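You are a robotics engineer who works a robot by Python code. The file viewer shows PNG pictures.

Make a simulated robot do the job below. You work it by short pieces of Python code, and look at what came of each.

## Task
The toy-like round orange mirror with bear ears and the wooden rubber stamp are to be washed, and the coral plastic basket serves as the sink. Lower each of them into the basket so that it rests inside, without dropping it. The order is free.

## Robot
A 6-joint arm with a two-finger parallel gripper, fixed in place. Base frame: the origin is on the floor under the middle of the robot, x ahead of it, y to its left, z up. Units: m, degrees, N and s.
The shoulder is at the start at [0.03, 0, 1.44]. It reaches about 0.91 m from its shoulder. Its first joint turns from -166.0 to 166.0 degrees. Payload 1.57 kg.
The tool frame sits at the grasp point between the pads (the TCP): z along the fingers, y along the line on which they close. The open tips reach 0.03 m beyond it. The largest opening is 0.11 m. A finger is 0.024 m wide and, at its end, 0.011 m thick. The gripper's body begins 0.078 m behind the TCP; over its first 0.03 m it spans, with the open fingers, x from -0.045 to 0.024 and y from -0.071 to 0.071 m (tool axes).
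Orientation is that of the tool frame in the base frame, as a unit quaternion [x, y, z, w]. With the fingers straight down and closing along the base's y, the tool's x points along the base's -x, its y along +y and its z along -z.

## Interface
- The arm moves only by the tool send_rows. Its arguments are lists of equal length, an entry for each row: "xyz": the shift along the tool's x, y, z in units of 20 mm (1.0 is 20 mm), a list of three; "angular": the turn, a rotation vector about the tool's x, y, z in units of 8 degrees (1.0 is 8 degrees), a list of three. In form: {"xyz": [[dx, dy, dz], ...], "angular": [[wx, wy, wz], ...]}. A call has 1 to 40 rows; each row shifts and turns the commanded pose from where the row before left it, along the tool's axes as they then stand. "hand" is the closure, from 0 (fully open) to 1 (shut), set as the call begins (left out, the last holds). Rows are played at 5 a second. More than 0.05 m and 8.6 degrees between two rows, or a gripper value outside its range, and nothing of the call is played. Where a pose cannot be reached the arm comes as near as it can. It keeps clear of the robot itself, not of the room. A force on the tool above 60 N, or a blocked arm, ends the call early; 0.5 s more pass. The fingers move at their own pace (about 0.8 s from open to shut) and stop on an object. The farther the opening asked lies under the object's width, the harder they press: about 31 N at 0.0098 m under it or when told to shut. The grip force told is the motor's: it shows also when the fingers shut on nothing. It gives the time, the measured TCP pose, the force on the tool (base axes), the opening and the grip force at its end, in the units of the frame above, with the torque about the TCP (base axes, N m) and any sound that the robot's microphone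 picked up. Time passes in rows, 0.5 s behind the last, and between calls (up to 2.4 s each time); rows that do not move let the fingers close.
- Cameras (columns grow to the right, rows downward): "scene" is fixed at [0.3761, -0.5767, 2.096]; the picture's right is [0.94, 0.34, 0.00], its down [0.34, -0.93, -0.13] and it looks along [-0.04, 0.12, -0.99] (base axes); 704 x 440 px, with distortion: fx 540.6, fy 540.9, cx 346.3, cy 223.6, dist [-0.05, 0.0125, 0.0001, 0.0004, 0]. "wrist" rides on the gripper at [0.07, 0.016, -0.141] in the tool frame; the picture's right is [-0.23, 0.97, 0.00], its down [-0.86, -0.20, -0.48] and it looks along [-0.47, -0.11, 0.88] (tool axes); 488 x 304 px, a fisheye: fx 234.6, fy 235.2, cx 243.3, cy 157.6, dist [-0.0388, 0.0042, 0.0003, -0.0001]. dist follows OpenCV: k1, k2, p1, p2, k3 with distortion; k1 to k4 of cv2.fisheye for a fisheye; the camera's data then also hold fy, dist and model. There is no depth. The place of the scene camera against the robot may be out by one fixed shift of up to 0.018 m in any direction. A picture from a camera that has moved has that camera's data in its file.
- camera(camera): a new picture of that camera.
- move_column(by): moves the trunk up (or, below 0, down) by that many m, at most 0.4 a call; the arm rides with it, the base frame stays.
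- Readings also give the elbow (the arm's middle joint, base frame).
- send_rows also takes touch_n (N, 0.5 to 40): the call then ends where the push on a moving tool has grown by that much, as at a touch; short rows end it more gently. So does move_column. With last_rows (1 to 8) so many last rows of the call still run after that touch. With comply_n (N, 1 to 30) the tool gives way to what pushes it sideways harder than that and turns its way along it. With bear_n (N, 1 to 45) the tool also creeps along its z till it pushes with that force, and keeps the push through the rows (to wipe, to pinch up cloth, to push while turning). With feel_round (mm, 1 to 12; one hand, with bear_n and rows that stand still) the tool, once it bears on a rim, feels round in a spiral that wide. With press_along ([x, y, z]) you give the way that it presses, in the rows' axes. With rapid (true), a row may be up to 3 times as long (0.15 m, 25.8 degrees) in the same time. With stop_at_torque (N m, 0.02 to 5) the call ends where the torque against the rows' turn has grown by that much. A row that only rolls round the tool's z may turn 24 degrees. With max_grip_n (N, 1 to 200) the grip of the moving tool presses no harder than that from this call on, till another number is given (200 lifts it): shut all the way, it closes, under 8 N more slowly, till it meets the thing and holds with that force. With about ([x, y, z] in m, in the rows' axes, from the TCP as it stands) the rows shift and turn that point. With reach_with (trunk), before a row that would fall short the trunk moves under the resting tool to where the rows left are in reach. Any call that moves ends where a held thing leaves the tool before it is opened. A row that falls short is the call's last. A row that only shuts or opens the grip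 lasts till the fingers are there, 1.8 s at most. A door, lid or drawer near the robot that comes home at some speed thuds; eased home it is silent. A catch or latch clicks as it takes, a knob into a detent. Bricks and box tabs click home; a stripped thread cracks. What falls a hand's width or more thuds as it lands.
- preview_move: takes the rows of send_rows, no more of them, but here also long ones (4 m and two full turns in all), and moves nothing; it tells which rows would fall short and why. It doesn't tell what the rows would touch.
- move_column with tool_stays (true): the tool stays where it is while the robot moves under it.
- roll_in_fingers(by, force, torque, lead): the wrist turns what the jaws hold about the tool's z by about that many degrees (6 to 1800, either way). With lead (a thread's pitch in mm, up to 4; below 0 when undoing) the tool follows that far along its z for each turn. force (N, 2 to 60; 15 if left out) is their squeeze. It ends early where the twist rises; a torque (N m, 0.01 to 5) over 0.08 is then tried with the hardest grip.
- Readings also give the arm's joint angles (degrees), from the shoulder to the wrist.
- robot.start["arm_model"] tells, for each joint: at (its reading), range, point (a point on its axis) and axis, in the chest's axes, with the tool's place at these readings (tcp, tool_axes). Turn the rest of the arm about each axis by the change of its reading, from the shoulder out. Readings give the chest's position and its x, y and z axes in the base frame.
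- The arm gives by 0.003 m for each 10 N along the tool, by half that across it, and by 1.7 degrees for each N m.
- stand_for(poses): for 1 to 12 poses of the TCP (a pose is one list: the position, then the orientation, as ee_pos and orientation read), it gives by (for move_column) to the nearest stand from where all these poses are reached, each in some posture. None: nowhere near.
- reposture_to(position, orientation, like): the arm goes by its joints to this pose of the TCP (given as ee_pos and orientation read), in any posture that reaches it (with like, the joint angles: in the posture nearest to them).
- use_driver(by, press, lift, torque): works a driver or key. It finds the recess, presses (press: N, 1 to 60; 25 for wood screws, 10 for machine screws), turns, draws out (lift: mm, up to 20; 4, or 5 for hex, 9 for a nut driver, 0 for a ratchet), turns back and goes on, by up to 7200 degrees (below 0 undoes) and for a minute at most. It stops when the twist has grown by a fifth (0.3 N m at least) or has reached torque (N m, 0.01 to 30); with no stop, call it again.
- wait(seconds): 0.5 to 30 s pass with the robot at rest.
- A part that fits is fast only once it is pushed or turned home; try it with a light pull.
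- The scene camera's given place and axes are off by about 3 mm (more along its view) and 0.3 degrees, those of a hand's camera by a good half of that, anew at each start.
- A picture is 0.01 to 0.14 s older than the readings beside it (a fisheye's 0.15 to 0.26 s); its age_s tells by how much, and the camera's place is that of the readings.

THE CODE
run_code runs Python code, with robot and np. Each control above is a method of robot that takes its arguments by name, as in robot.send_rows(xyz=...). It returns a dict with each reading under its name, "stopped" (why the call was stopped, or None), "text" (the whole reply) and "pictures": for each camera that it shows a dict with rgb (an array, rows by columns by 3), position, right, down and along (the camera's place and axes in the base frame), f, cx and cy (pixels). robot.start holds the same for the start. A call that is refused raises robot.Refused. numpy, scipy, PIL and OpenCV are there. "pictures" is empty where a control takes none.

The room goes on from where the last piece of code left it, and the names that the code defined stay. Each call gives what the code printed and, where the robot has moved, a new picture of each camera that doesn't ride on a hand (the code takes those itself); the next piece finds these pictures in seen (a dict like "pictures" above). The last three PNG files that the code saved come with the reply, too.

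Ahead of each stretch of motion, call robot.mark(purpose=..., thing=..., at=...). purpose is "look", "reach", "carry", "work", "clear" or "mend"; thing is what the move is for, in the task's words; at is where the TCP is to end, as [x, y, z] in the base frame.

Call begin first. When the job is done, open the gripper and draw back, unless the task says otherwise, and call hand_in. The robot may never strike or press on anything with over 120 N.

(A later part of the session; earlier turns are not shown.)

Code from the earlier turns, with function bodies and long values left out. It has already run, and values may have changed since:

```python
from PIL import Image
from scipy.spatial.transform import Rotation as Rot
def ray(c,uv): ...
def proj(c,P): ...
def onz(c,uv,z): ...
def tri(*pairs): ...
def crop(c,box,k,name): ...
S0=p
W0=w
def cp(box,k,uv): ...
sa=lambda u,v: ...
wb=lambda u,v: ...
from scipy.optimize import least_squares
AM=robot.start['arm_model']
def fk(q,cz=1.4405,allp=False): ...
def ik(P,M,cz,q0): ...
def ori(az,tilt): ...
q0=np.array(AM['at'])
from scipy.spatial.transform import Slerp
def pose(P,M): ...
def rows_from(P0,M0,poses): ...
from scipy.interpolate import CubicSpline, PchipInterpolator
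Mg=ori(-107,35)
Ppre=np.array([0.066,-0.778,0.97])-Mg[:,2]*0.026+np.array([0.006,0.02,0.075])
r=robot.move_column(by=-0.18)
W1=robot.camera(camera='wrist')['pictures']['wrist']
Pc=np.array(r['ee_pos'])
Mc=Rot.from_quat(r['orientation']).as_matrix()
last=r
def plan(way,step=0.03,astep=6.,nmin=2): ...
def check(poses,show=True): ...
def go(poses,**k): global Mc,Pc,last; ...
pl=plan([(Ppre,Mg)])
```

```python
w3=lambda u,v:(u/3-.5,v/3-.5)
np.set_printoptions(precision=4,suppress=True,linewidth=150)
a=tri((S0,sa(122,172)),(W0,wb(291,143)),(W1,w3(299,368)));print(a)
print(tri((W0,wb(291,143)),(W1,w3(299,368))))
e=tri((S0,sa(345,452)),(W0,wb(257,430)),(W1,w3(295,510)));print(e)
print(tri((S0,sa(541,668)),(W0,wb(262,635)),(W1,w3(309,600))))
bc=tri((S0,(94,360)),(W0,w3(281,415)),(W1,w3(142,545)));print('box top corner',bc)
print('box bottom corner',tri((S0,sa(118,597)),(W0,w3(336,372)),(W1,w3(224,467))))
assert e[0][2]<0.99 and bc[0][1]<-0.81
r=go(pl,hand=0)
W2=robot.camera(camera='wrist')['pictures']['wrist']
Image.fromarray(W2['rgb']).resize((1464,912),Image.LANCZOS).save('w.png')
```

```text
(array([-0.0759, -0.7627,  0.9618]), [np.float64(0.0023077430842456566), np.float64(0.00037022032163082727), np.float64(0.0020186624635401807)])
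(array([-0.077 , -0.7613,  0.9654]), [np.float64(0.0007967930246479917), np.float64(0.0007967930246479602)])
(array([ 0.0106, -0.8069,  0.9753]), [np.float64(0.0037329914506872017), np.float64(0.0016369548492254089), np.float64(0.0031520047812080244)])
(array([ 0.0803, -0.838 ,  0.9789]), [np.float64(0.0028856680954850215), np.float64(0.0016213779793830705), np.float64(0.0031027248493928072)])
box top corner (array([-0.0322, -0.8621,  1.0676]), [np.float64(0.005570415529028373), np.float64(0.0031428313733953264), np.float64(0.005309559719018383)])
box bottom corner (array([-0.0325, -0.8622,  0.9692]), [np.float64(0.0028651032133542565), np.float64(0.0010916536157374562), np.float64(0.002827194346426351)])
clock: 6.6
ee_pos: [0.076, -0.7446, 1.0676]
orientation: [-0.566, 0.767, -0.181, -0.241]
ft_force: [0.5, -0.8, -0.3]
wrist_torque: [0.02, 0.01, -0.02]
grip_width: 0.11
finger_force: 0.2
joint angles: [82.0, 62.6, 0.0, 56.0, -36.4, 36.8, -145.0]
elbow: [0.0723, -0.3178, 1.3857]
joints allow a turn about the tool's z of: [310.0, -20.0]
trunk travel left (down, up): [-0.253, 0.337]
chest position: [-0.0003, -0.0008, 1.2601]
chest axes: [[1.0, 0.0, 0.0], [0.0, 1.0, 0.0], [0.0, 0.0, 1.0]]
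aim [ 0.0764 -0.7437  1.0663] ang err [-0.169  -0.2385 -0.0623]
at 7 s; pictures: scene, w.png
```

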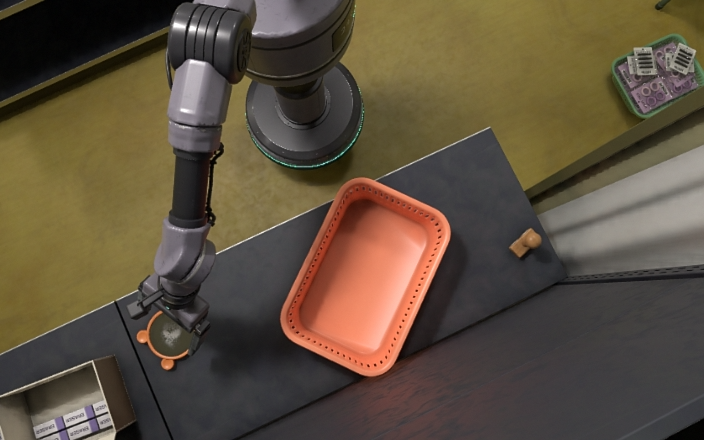

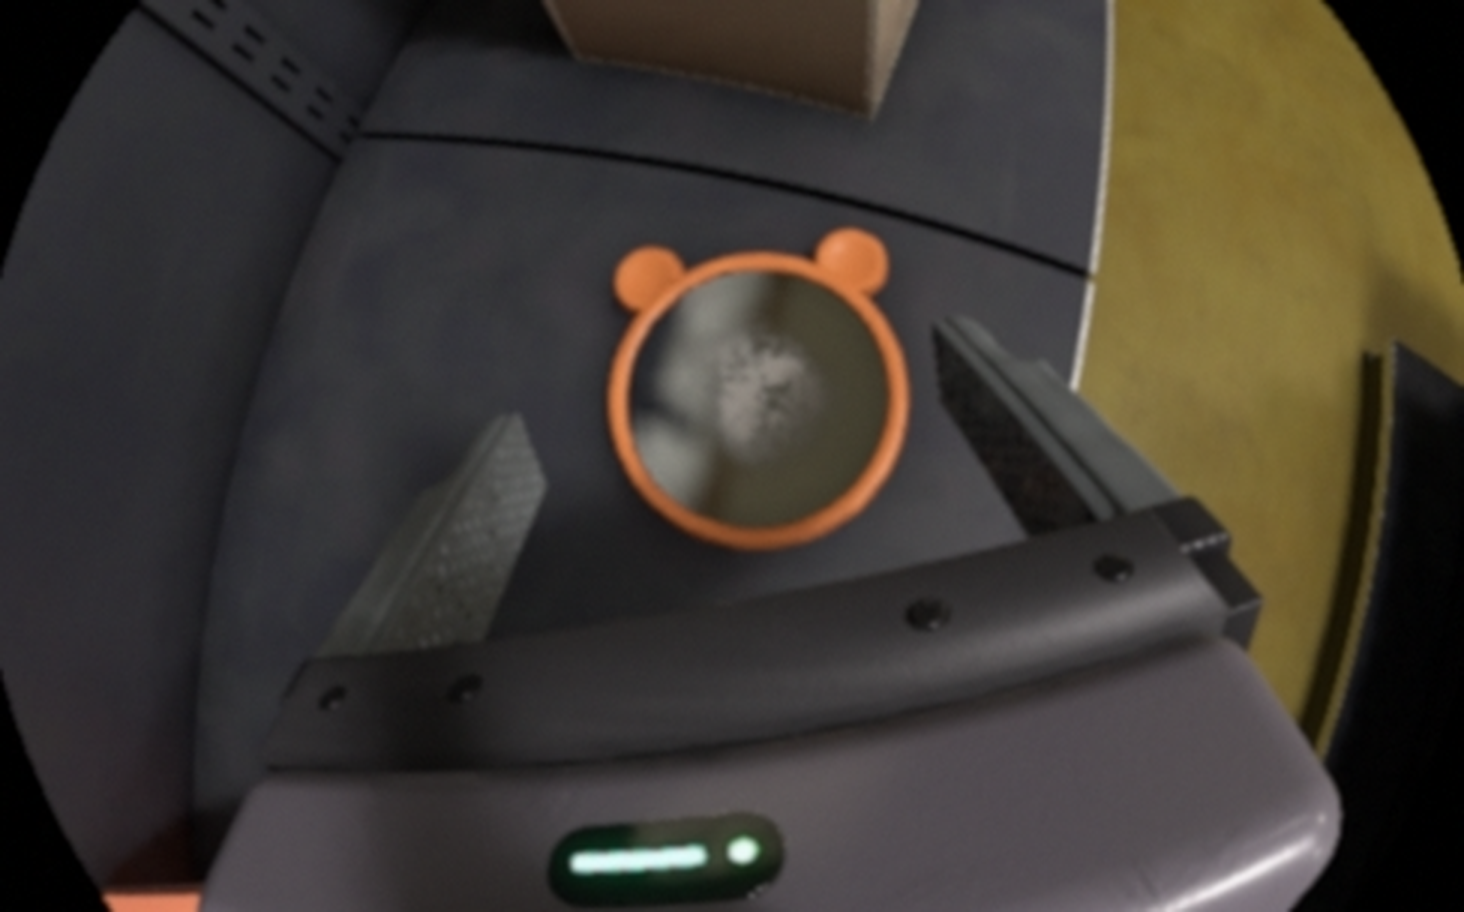

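```python
from scipy.ndimage import map_coordinates
def snap(cam='wrist',n=4):
    ps=[robot.camera(camera=cam)['pictures'][cam] for _ in range(n)];c=dict(ps[-1]);c['rgb']=np.mean([p['rgb'] for p in ps],0).round().astype('uint8');return c
W2=snap()
print('seam',tri((W0,wb(291,143)),(W1,w3(299,368)),(W2,w3(1091,276))))
print('e1',tri((W0,wb(257,430)),(W1,w3(295,510)),(W2,w3(852,262))))
print('e2',tri((W0,wb(262,635)),(W1,w3(309,600)),(W2,w3(650,280))))
print('box',tri((W0,w3(336,372)),(W1,w3(224,467)),(W2,w3(872,120))))
def edges(c,cen,z,angs,r0=0.04,r1=0.062):
    im=c['rgb'].astype(float);ch=im[...,0]-im[...,2];out=[];inn=[]
    for a in angs:
        rs=np.linspace(r0,r1,111);P=np.c_[cen[0]+rs*np.cos(np.radians(a)),cen[1]+rs*np.sin(np.radians(a)),np.full(len(rs),z)]
        uv=proj(c,P);v=map_coordinates(im[...,0],[uv[:,1],uv[:,0]],order=3);k=np.argmax(v)
        g=np.gradient(v);j=k+np.argmin(g[k:]);i=np.argmax(g[:max(k,1)])
        out.append(uv[j]);inn.append(uv[i])
    return np.array(out),np.array(inn)
def circ(c,uvs,z):
    P=np.array([onz(c,uv,z)[:2] for uv in uvs]);r=least_squares(lambda x:np.linalg.norm(P-x[:2],axis=1)-x[2],[*P.mean(0),.05],loss='soft_l1',f_scale=.0005);return r.x,r.fun.std()
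c0=onz(W2,w3(759,399),0.978);print(c0)
angs=[a for a in range(-180,180,6) if not(-172<a<-134 or -96<a<-58)]
o2,i2=edges(W2,c0,0.978,angs)
cs=onz(S0,sa(577,425),0.978);oS,iS=edges(S0,cs,0.978,angs)
o0,i0=edges(W0,c0,0.978,range(-235,-60,6),0.036,0.066);o1,i1=edges(W1,c0,0.978,range(-235,-60,6),0.034,0.066)
for z in (0.965,0.97,0.975,0.98,0.985):
    print(z,'W2 out',circ(W2,o2,z),'in',circ(W2,i2,z)[0],'| S out',circ(S0,oS,z)[0],'in',circ(S0,iS,z)[0],'| W0 in',circ(W0,i0,z)[0],'W1 in',circ(W1,i1,z)[0])
Pm=np.array(last['ee_pos']);Mm=Rot.from_quat(last['orientation']).as_matrix()
for sy in(-1,1):
    for sx in(-1,1): print(sy,sx,(proj(W2,Pm+Mm@[0.012*sx,0.055*sy,0.03])+.5)*3)
crop(W2,(150,60,340,200),7,'a.png')
```

```text
seam (array([-0.078 , -0.7569,  0.9721]), [np.float64(0.0011743931957471493), np.float64(0.0010358685259952622), np.float64(0.00033898414566971784)])
e1 (array([ 0.0076, -0.803 ,  0.9819]), [np.float64(0.0006663074935106646), np.float64(0.0012317265110080265), np.float64(0.0009876823775172637)])
e2 (array([ 0.076 , -0.8325,  0.9865]), [np.float64(0.0008807675094102528), np.float64(0.0012717682213260232), np.float64(0.0007796298380577015)])
box (array([-0.0351, -0.8567,  0.9765]), [np.float64(0.0006136863809671386), np.float64(0.0008915999055436927), np.float64(0.0003224272544295897)])
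[ 0.063  -0.7744  0.978 ]
0.965 W2 out (array([ 0.0629, -0.7798,  0.0576]), np.float64(0.00034008017321878907)) in [ 0.0631 -0.7798  0.0507] | S out [ 0.0639 -0.78    0.0529] in [ 0.0641 -0.7802  0.0471] | W0 in [ 0.0694 -0.7883  0.0453] W1 in [ 0.0733 -0.7962  0.0461]
0.97 W2 out (array([ 0.0629, -0.7786,  0.0565]), np.float64(0.00033346712098366097)) in [ 0.0631 -0.7786  0.0497] | S out [ 0.0653 -0.7791  0.0527] in [ 0.0654 -0.7793  0.0469] | W0 in [ 0.0676 -0.7854  0.0449] W1 in [ 0.0704 -0.7916  0.0454]
0.975 W2 out (array([ 0.063 , -0.7774,  0.0554]), np.float64(0.0003268558588520652)) in [ 0.0632 -0.7774  0.0487] | S out [ 0.0666 -0.7782  0.0524] in [ 0.0668 -0.7784  0.0467] | W0 in [ 0.0657 -0.7824  0.0444] W1 in [ 0.0675 -0.7871  0.0448]
0.98 W2 out (array([ 0.063 , -0.7762,  0.0543]), np.float64(0.0003202463303250251)) in [ 0.0632 -0.7762  0.0477] | S out [ 0.068  -0.7773  0.0522] in [ 0.0682 -0.7775  0.0465] | W0 in [ 0.0638 -0.7795  0.044 ] W1 in [ 0.0646 -0.7825  0.0441]
0.985 W2 out (array([ 0.0631, -0.775 ,  0.0531]), np.float64(0.00031363854847783995)) in [ 0.0633 -0.775   0.0468] | S out [ 0.0694 -0.7764  0.052 ] in [ 0.0696 -0.7766  0.0463] | W0 in [ 0.0619 -0.7765  0.0436] W1 in [ 0.0617 -0.778   0.0435]
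-1 -1 [[553.7268 486.6894]]
-1 1 [[525.0615 411.8144]]
1 -1 [[939.2284 406.3455]]
1 1 [[929.0388 322.9592]]
at 7 s; pictures: a.png
```

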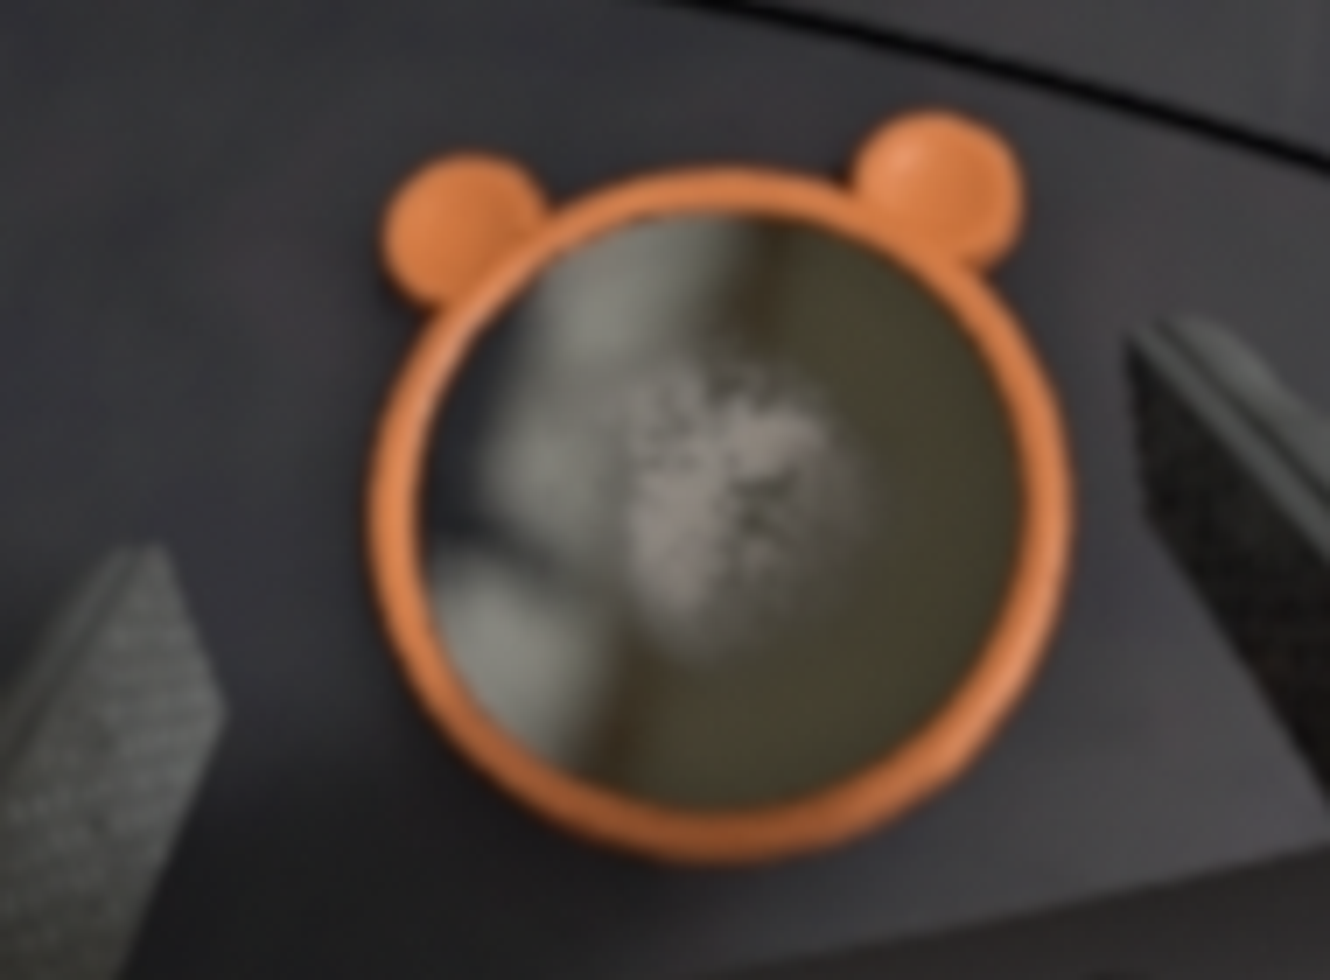

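```python
fw=np.array([np.cos(np.radians(-107)),np.sin(np.radians(-107)),0])
G=np.array([0.0631,-0.7742,1.007])-0.0094*fw
robot.mark(purpose='reach',thing='orange mirror with bear ears',at=G.tolist())
pl=plan([(G+[0.0004,0.0009,0.025],Mg)],step=0.012);check(pl,False)
r=go(pl)
W3=snap()
o3,i3=edges(W3,[0.0631,-0.7742],0.988,angs,0.04,0.056)
for z in (0.98,0.984,0.988,0.992):
    print(z,'W2 out',circ(W2,o2,z)[0],'in',circ(W2,i2,z)[0],'| W3 out',circ(W3,o3,z),'in',circ(W3,i3,z)[0])
    Pm=np.array(last['ee_pos']);Mm=Rot.from_quat(last['orientation']).as_matrix()
    print('  in tool',Mm.T@(np.r_[circ(W3,o3,z)[0][:2],z]-Pm))
crop(W3,(130,40,360,220),6,'a.png')
```

```text
5 rows every row is in reach
clock: 8.1
ee_pos: [0.0662, -0.764, 1.033]
orientation: [-0.567, 0.766, -0.179, -0.243]
ft_force: [0.2, -0.3, 0.2]
wrist_torque: [0.0, 0.0, 0.0]
grip_width: 0.11
finger_force: 0.2
joint angles: [83.0, 70.7, 0.0, 45.7, -35.3, 38.9, -148.5]
elbow: [0.0712, -0.3338, 1.3442]
joints allow a turn about the tool's z of: [320.0, -20.0]
trunk travel left (down, up): [-0.253, 0.337]
chest position: [-0.0002, -0.0007, 1.2602]
chest axes: [[1.0, 0.0, 0.0], [0.0, 1.0, -0.0001], [0.0, 0.0001, 1.0]]
aim [ 0.0662 -0.7643  1.032 ] ang err [-0.1161  0.1155 -0.0058]
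0.98 W2 out [ 0.063  -0.7762  0.0543] in [ 0.0632 -0.7762  0.0477] | W3 out (array([ 0.0612, -0.7726,  0.0546]), np.float64(0.00499012850129548)) in [ 0.059  -0.7749  0.0463]
  in tool [-0.0226  0.0022  0.0489]
0.984 W2 out [ 0.0631 -0.7752  0.0534] in [ 0.0633 -0.7753  0.047 ] | W3 out (array([ 0.0611, -0.772 ,  0.0536]), np.float64(0.004894144647879022)) in [ 0.0589 -0.7742  0.0454]
  in tool [-0.0208  0.0024  0.0453]
0.988 W2 out [ 0.0631 -0.7743  0.0525] in [ 0.0633 -0.7743  0.0462] | W3 out (array([ 0.0611, -0.7713,  0.0525]), np.float64(0.004798163328293573)) in [ 0.0589 -0.7735  0.0445]
  in tool [-0.019   0.0027  0.0417]
0.992 W2 out [ 0.0632 -0.7733  0.0516] in [ 0.0634 -0.7733  0.0454] | W3 out (array([ 0.061 , -0.7706,  0.0515]), np.float64(0.00470218445346374)) in [ 0.0589 -0.7727  0.0437]
  in tool [-0.0172  0.003   0.038 ]
at 8 s; pictures: scene, a.png
```

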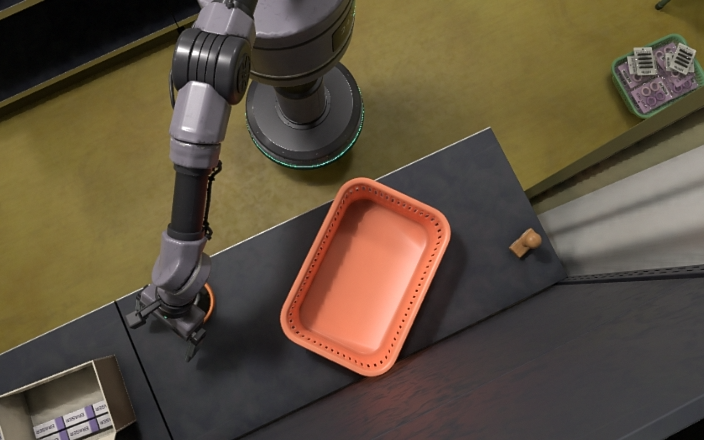

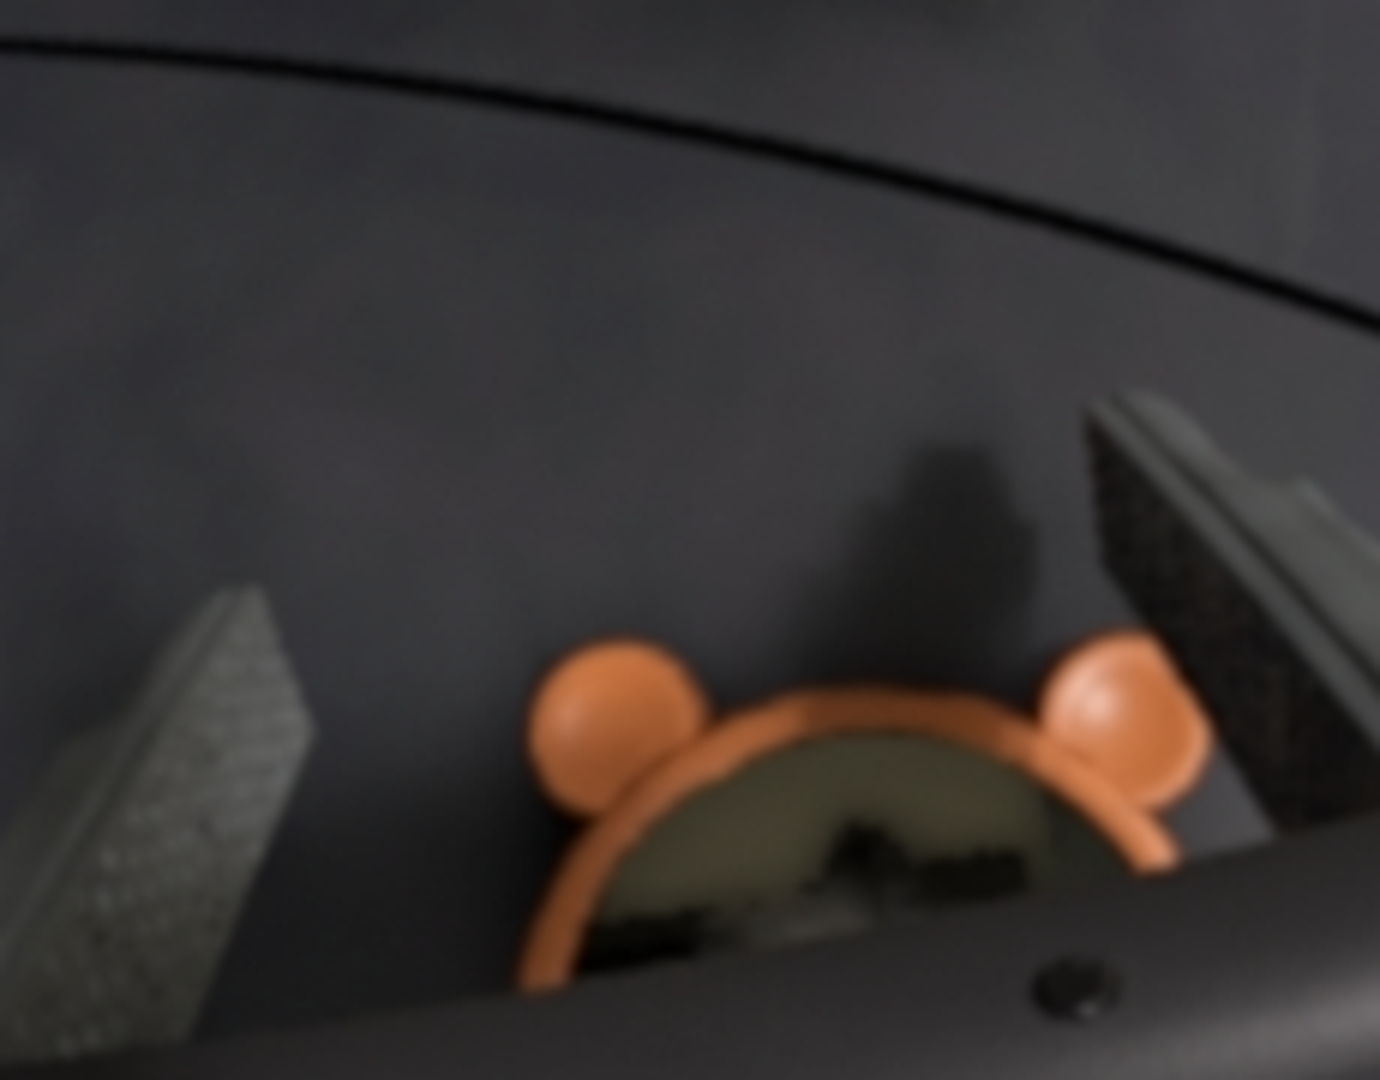

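```python
S3=snap('scene');W3=snap()
crop(S3,(100,250,240,380),7,'b.png')
Image.fromarray(W3['rgb']).resize((1464,912),Image.LANCZOS).save('w.png')
c6=lambda u,v:cp((130,40),6,(u,v))
for z in (0.985,0.99):
    ea=onz(W3,c6(1127,722),z);eb=onz(W3,c6(618,728),z);print(z,ea,eb,np.linalg.norm(ea-eb),'before',onz(W2,w3(852,262),z),onz(W2,w3(650,280),z),np.linalg.norm(onz(W2,w3(852,262),z)-onz(W2,w3(650,280),z)))
d=np.abs(S3['rgb'].astype(int)-S0['rgb']).sum(2);Image.fromarray(np.clip(d*2,0,255).astype('uint8')).resize((1408,880)).save('d.png')
```

```text
0.985 [ 0.0146 -0.7345  0.985 ] [ 0.0809 -0.7696  0.985 ] 0.07497113086756012 before [ 0.0092 -0.8013  0.985 ] [ 0.0768 -0.833   0.985 ] 0.07467717969674038
0.99 [ 0.0157 -0.7346  0.99  ] [ 0.0803 -0.7688  0.99  ] 0.07312908834010165 before [ 0.0104 -0.7995  0.99  ] [ 0.0766 -0.8305  0.99  ] 0.07310964863677516
at 8 s; pictures: b.png, w.png, d.png
```

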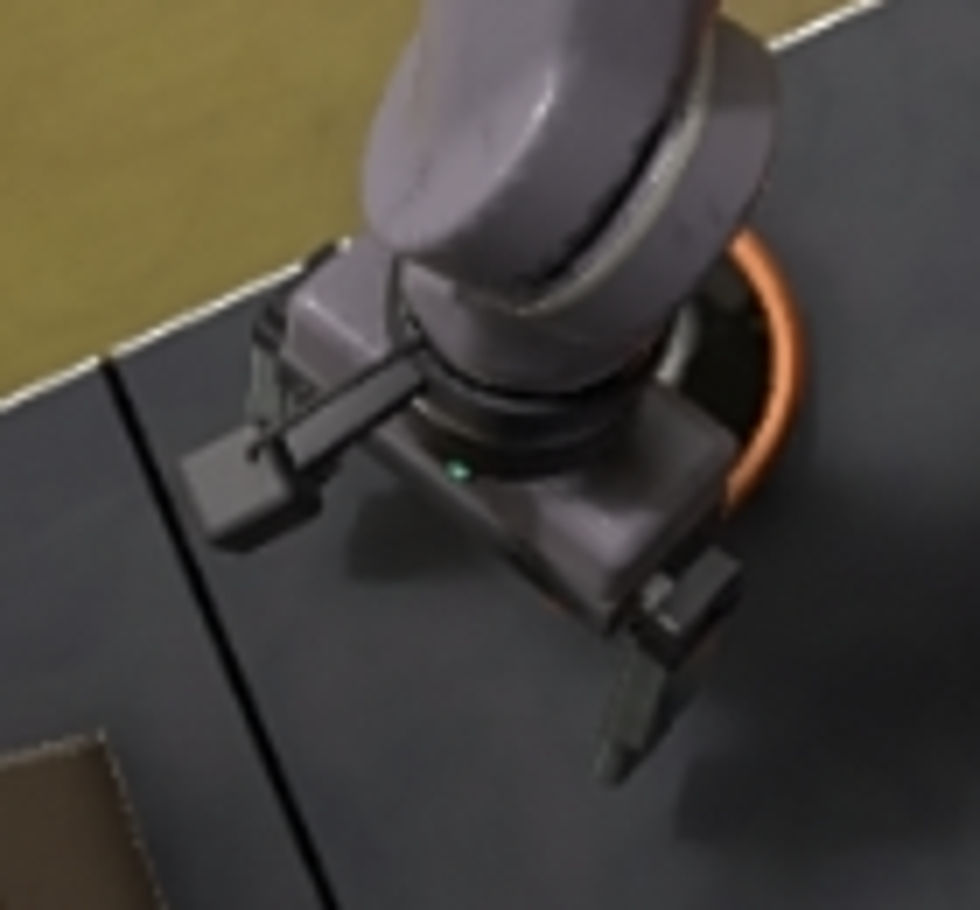

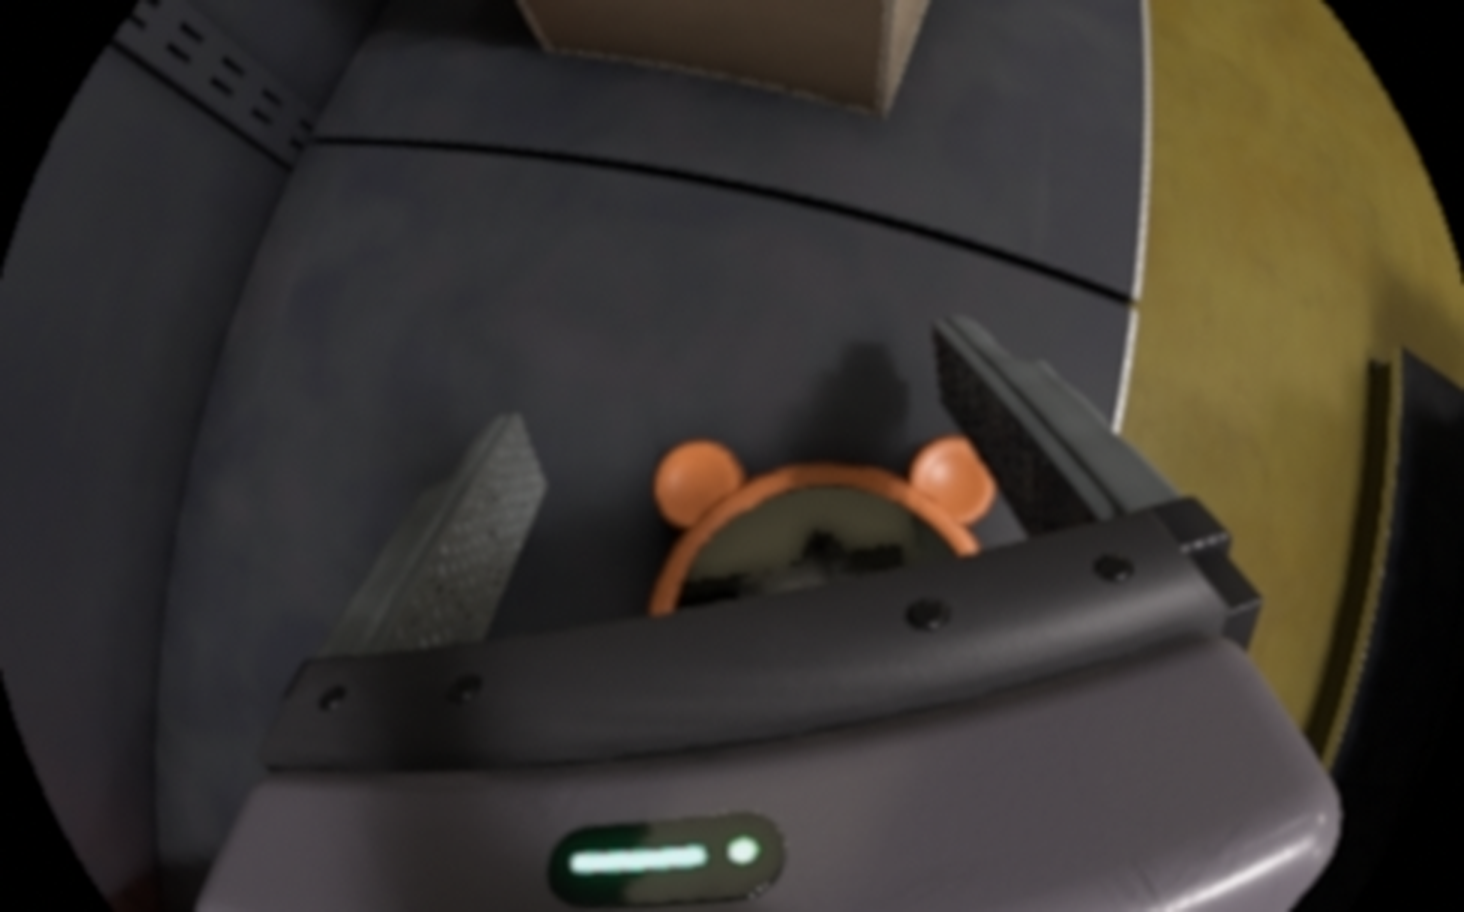

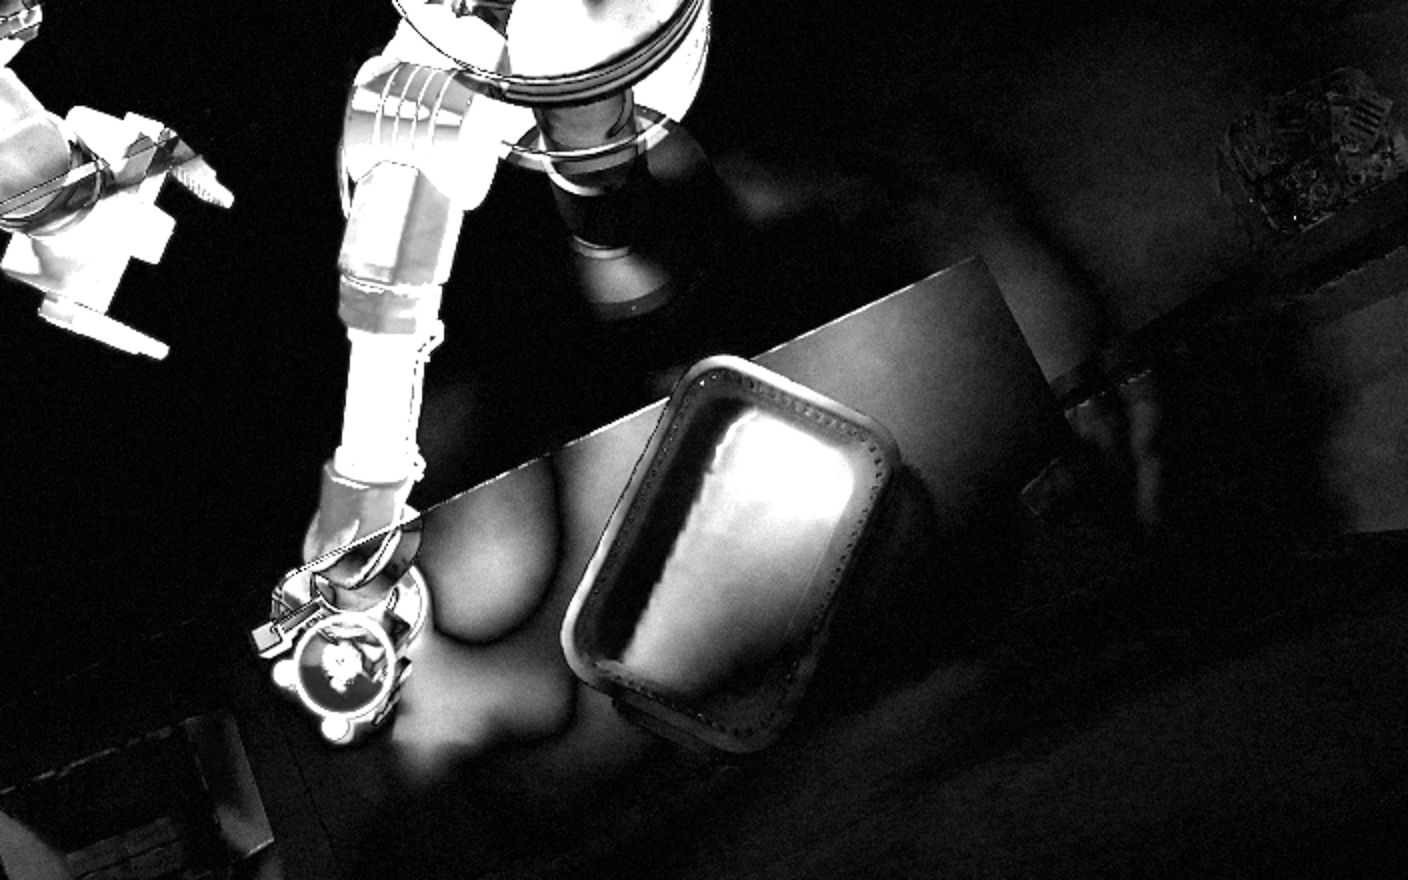

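```python
z=0.989
A0=np.array([onz(W2,w3(852,262),z),onz(W2,w3(650,280),z)]);A1=np.array([onz(W3,c6(1127,722),z),onz(W3,c6(618,728),z)])
th=np.arctan2(*(A1[1]-A1[0])[[1,0]])-np.arctan2(*(A0[1]-A0[0])[[1,0]]);cn=A1.mean(0)+Rot.from_euler('z',th).apply(np.r_[circ(W2,o2,z)[0][:2],z]-A0.mean(0));print(np.degrees(th),cn)
an=list(range(-134,-98,3))+list(range(-60,-34,3))+[-172,-174,-176]
o3,i3=edges(W3,cn,z,an,0.04,0.057)
for zz in (0.985,0.989,0.993):print(zz,circ(W3,o3,zz),circ(W3,i3,zz))
oS3,iS3=edges(S3,cn+[0.0074,-0.0016,0],z,range(-15,50,4),0.04,0.058);print(circ(S3,oS3,z),circ(S0,oS,z))
print('seam',tri((W0,wb(291,143)),(W1,w3(299,368)),(W2,w3(1091,276)),(W3,w3(1136,303))))
print('box',tri((W0,w3(336,372)),(W1,w3(224,467)),(W2,w3(872,120)),(W3,w3(885,117))))
print('seam back',tri((W2,w3(360,134)),(W3,w3(313,140)),(W1,w3(245,700)),(W0,w3(319,584))))
```

```text
-2.7861282687362885 [ 0.0697 -0.7114  0.989 ]
0.985 (array([ 0.0701, -0.7101,  0.0529]), np.float64(0.00031631378638040906)) (array([ 0.0693, -0.7108,  0.0463]), np.float64(0.000704253667505816))
0.989 (array([ 0.0699, -0.7107,  0.0519]), np.float64(0.00031009555653715987)) (array([ 0.0691, -0.7113,  0.0454]), np.float64(0.000689959532167426))
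0.993 (array([ 0.0696, -0.7112,  0.0509]), np.float64(0.0003038773567779737)) (array([ 0.0689, -0.7118,  0.0445]), np.float64(0.0006756754593017053))
(array([ 0.0783, -0.7056,  0.0518]), np.float64(0.00015910732075178632)) (array([ 0.0705, -0.7757,  0.0518]), np.float64(0.0004293093915898398))
seam (array([-0.0781, -0.7556,  0.9738]), [np.float64(0.0012632369773050726), np.float64(0.0012195462719280042), np.float64(0.0012709607529141275), np.float64(0.001441129168260826)])
box (array([-0.0353, -0.8555,  0.9775]), [np.float64(0.00031583048335513984), np.float64(0.0009917249777774363), np.float64(0.0010125570574406298), np.float64(0.0010560725401949841)])
seam back (array([ 0.1679, -0.9921,  0.9888]), [np.float64(0.0005278408002021354), np.float64(0.0022276004578099225), np.float64(0.000614298426099302), np.float64(0.0014107861529789668)])
at 8 s; pictures: none, as the robot has not moved
```

```python
r=robot.wait(seconds=0.5);last=r;print(r['text'])
S4=snap('scene');W4=snap();print(S4['age_s'],W4['age_s'],W4['position']-W3['position'])
o4,i4=edges(W4,cn,z,an,0.036,0.057);print(circ(W4,o4,z),circ(W4,i4,z))
oS4,iS4=edges(S4,[0.0783,-0.7056],z,range(-20,55,3),0.04,0.058);print(circ(S4,oS4,z),circ(S4,iS4,z),circ(S0,iS,z))
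crop(S4,(100,250,240,380),7,'b.png')
Image.fromarray(W4['rgb']).resize((1464,912),Image.LANCZOS).save('w.png')
```

```text
clock: 8.7
ee_pos: [0.0665, -0.7637, 1.0328]
orientation: [-0.567, 0.766, -0.179, -0.244]
ft_force: [0.1, -0.4, -0.2]
mean force: [0.05, -0.01, -0.17]
wrist_torque: [0.01, -0.02, -0.02]
grip_width: 0.11
finger_force: 0.2
joint angles: [83.0, 70.6, 0.0, 46.0, -35.4, 38.7, -148.3]
elbow: [0.0712, -0.3338, 1.3442]
trunk travel left (down, up): [-0.253, 0.337]
chest position: [-0.0003, -0.0008, 1.2601]
chest axes: [[1.0, 0.0, 0.0], [0.0, 1.0, 0.0], [0.0, 0.0, 1.0]]
0.108 0.236 [ 0.0005  0.0003 -0.0001]
(array([ 0.06  , -0.7241,  0.0413]), np.float64(0.008525553650767336)) (array([ 0.0667, -0.7109,  0.0385]), np.float64(0.005174218986269295))
(array([ 0.0844, -0.6962,  0.0472]), np.float64(0.000476574981909288)) (array([ 0.0764, -0.697 ,  0.0497]), np.float64(0.0005677693326062153)) (array([ 0.0707, -0.7758,  0.0461]), np.float64(0.00022601426956592063))
at 9 s; pictures: scene, b.png, w.png
```

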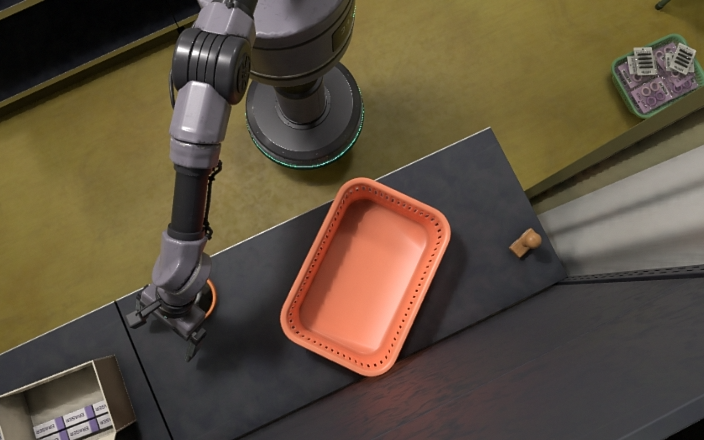

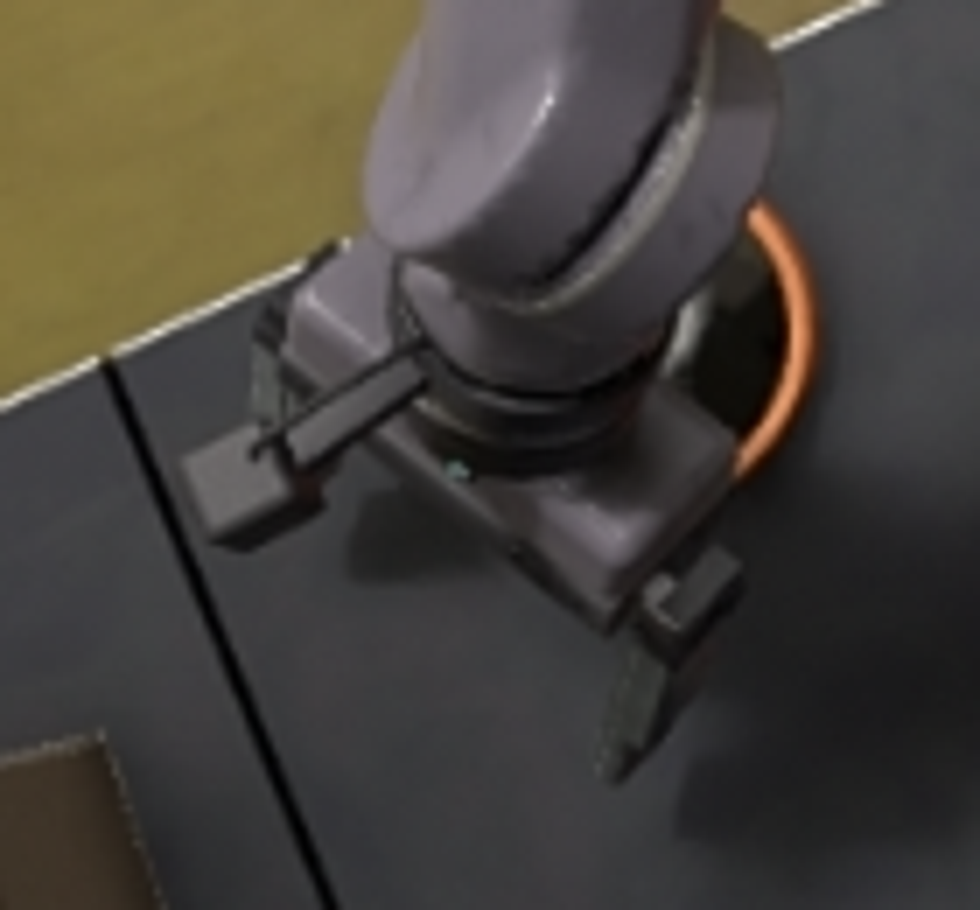

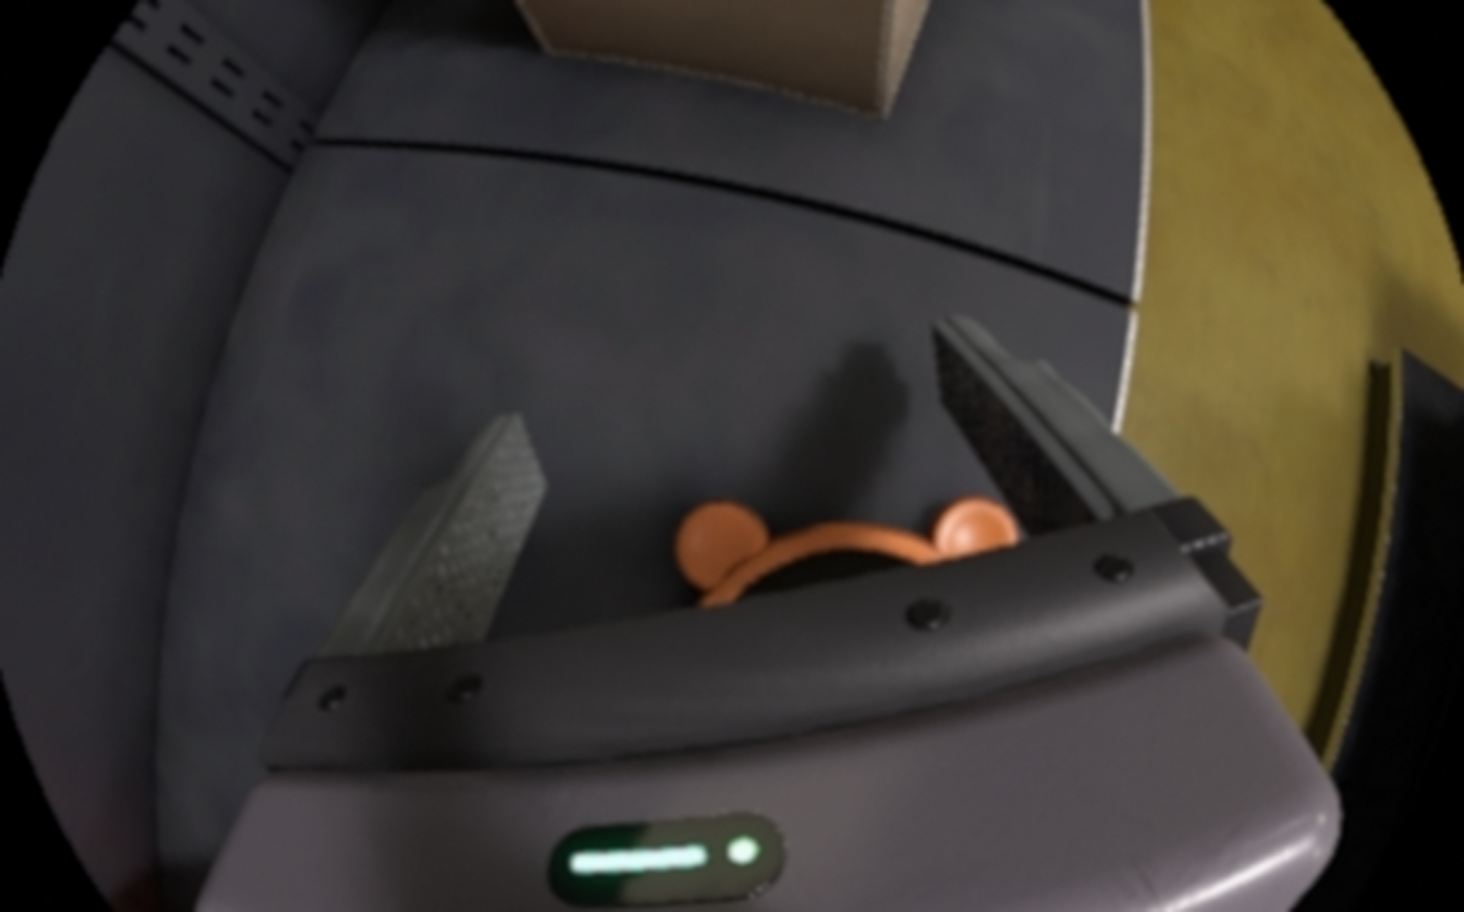

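```python
def circr(c,uvs,z,r,g):
    P=np.array([onz(c,uv,z)[:2] for uv in uvs]);s=least_squares(lambda x:np.linalg.norm(P-x,axis=1)-r,g[:2],loss='soft_l1',f_scale=.0005);return s.x,s.fun.std()
A1=np.array([onz(W4,w3(976,538),z),onz(W4,w3(721,547),z)])
th=np.arctan2(*(A1[1]-A1[0])[[1,0]])-np.arctan2(*(A0[1]-A0[0])[[1,0]]);cn=A1.mean(0)+Rot.from_euler('z',th).apply(np.r_[circ(W2,o2,z)[0][:2],z]-A0.mean(0));print(np.degrees(th),cn,A1)
oS4,iS4=edges(S4,cn+[0.0074,-0.0016,0],z,range(-20,42,3),0.04,0.058);print(circr(S4,oS4,z,.0518,cn)[0]-[0.0074,-0.0016],circr(S4,iS4,z,.0461,cn)[0]-[0.0074,-0.0017])
print('margin to shelf edge',(cn[0]-cn[1])/2**.5-(-0.078+0.756)/2**.5)
for az in(-112,-117,-122):
  for t in (15,20,25):
    M=ori(az,t);P=np.r_[cn[:2],0.977]-M[:,2]*0.03
    print(az,t,ik(P,M,1.26,last['joint angles'])[0].round(0),ik(P+[0,0,.14],M,1.26,last['joint angles'])[0].round(0))
```

```text
-1.4164580756528322 [ 0.0715 -0.6924  0.989 ] [[ 0.0179 -0.7169  0.989 ]
 [ 0.0836 -0.7497  0.989 ]]
[ 0.0723 -0.6938] [ 0.0725 -0.6941]
margin to shelf edge 0.06076165115556287
-112 15 [  84.   68.    0.   49.  -25.   58. -162.] [  84.   59.    0.   42.  -30.   78. -171.]
-112 20 [  83.   64.    0.   59.  -27.   47. -153.] [  83.   54.    0.   54.  -29.   65. -163.]
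-112 25 [  82.   62.    0.   66.  -33.   37. -142.] [  82.   50.    0.   63.  -31.   54. -155.]
-117 15 [  83.   69.    0.   47.  -27.   60. -157.] [  83.   60.    0.   40.  -32.   80. -167.]
-117 20 [  82.   65.    0.   57.  -30.   50. -147.] [  82.   55.    0.   52.  -32.   67. -158.]
-117 25 [  81.   63.    0.   64.  -36.   41. -136.] [  81.   51.    0.   61.  -35.   57. -149.]
-122 15 [  83.   70.    0.   45.  -29.   63. -152.] [  83.   61.    0.   37.  -34.   83. -162.]
-122 20 [  82.   66.    0.   54.  -32.   53. -142.] [  82.   56.    0.   49.  -34.   71. -153.]
-122 25 [  80.   64.    0.   62.  -39.   45. -131.] [  80.   52.    0.   58.  -37.   61. -144.]
at 9 s; pictures: none, as the robot has not moved
```

```python
az=-116;Mg=ori(az,20);fw=np.array([np.cos(np.radians(az)),np.sin(np.radians(az)),0])
cn=np.array([0.072,-0.6935,z]);G=np.r_[cn[:2],1.009]-0.004*fw
robot.mark(purpose='reach',thing='orange mirror with bear ears',at=G.tolist())
pl=plan([(np.r_[G[:2],1.033],Mg)],step=0.015,astep=3);check(pl,False)
r=go(pl+pl[-1:])
W5=snap();S5=snap('scene')
an=list(range(-134,-98,4))+list(range(-56,20,4))+list(range(-200,-172,4))
o5,i5=edges(W5,cn,z,an,0.04,0.058)
Pm=np.array(last['ee_pos']);Mm=Rot.from_quat(last['orientation']).as_matrix()
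for zz in (0.985,0.989,0.993):
    c=circ(W5,o5,zz);d=np.r_[c[0][:2],zz]-Pm;print(zz,c,circ(W5,i5,zz),'fwd',d@fw,'lat',d@Mm[:,1])
Image.fromarray(W5['rgb']).resize((1464,912),Image.LANCZOS).save('w.png')
```

```text
7 rows every row is in reach
clock: 10.7
ee_pos: [0.0734, -0.6898, 1.0332]
orientation: [-0.521, 0.835, -0.094, -0.148]
ft_force: [0.1, 0.2, 0.5]
wrist_torque: [-0.01, 0.01, -0.02]
grip_width: 0.11
finger_force: 0.0
joint angles: [82.6, 63.5, 0.0, 55.0, -29.3, 52.9, -151.2]
elbow: [0.0714, -0.3214, 1.3838]
joints allow a turn about the tool's z of: [320.0, -20.0]
trunk travel left (down, up): [-0.253, 0.337]
chest position: [-0.0004, -0.0007, 1.2601]
chest axes: [[1.0, 0.0, 0.0001], [0.0, 1.0, -0.0001], [-0.0001, 0.0001, 1.0]]
aim [ 0.0738 -0.6899  1.033 ] ang err [-0.2501 -0.0542 -0.0477]
0.985 (array([ 0.0727, -0.6922,  0.0533]), np.float64(0.00015838022967550763)) (array([ 0.0724, -0.6922,  0.0472]), np.float64(0.00027187218923541037)) fwd 0.00247194001972444 lat -0.0002503224338304269
0.989 (array([ 0.0722, -0.6923,  0.0523]), np.float64(0.00015529282403632097)) (array([ 0.0719, -0.6923,  0.0462]), np.float64(0.0002665714346969327)) fwd 0.00276143552047072 lat 6.907039884396914e-05
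0.993 (array([ 0.0718, -0.6924,  0.0512]), np.float64(0.0001522054243605705)) (array([ 0.0715, -0.6924,  0.0453]), np.float64(0.0002612707567765359)) fwd 0.0030509325540737688 lat 0.00038846400402457157
at 11 s; pictures: scene, w.png
```

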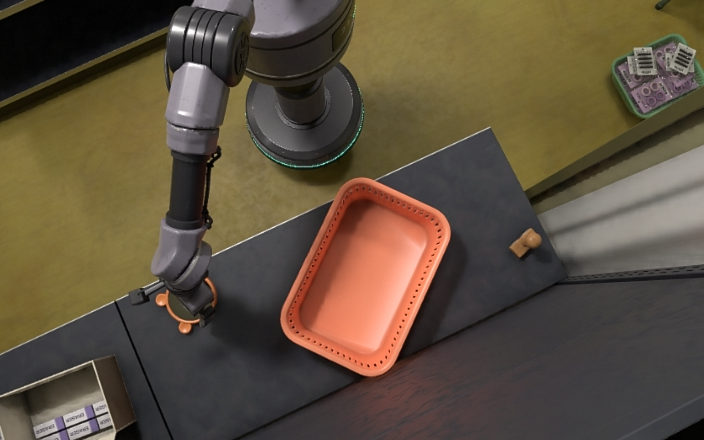

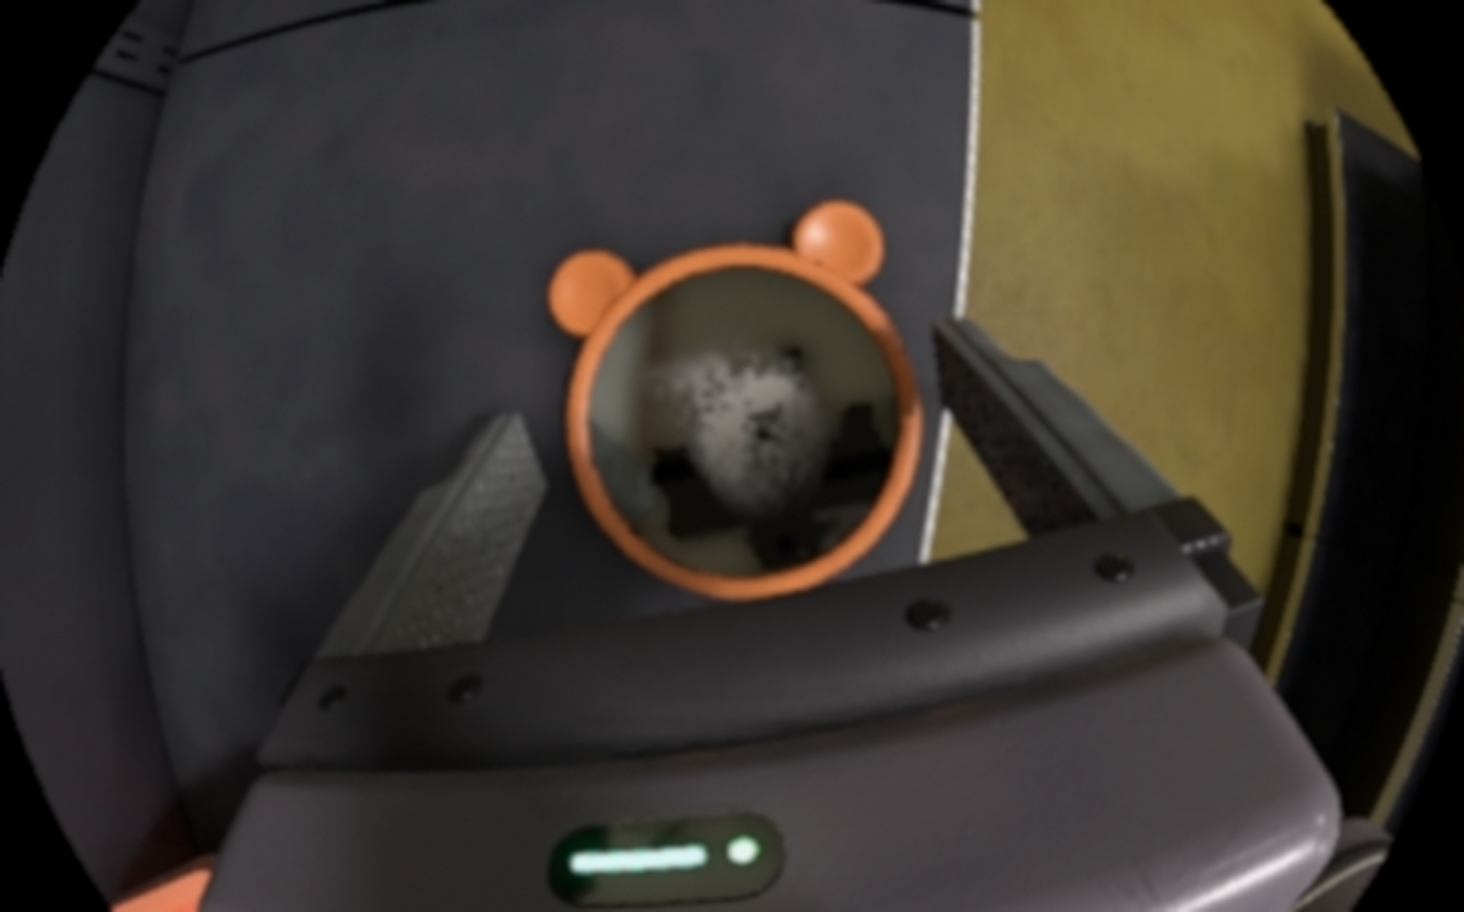

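```python
print('seam',tri((W2,w3(1091,276)),(W4,w3(1135,304)),(W5,w3(976,15))))
print('seam back',tri((W2,w3(360,134)),(W4,w3(313,141)),(W5,w3(180,62))))
Gt=np.r_[G[:2],1.009]-0.0015*fw
r=go(plan([(Gt,Mg)],step=0.004),touch_n=2.5)
W6=snap();Image.fromarray(W6['rgb']).resize((1464,912),Image.LANCZOS).save('w.png')
```

```text
seam (array([-0.0763, -0.7547,  0.9764]), [np.float64(0.0015819208178092525), np.float64(0.0009033075373701098), np.float64(0.0007540565203404845)])
seam back (array([ 0.1774, -1.0157,  0.968 ]), [np.float64(0.0013114493605759245), np.float64(0.001373866181963244), np.float64(0.00024290388577229895)])
clock: 12.6
ee_pos: [0.0743, -0.688, 1.0081]
orientation: [-0.521, 0.835, -0.093, -0.149]
ft_force: [0.5, -0.4, -0.5]
wrist_torque: [0.01, 0.0, -0.01]
grip_width: 0.11
finger_force: 0.1
joint angles: [82.5, 65.6, 0.0, 55.2, -29.2, 50.3, -149.4]
elbow: [0.0712, -0.3249, 1.3685]
joints allow a turn about the tool's z of: [320.0, -20.0]
trunk travel left (down, up): [-0.253, 0.337]
chest position: [-0.0003, -0.0008, 1.2601]
chest axes: [[1.0, 0.0, 0.0], [0.0, 1.0, 0.0], [0.0, 0.0, 1.0]]
aim [ 0.0744 -0.6886  1.009 ] ang err [-0.2142  0.1013 -0.0751]
at 13 s; pictures: scene, w.png
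```

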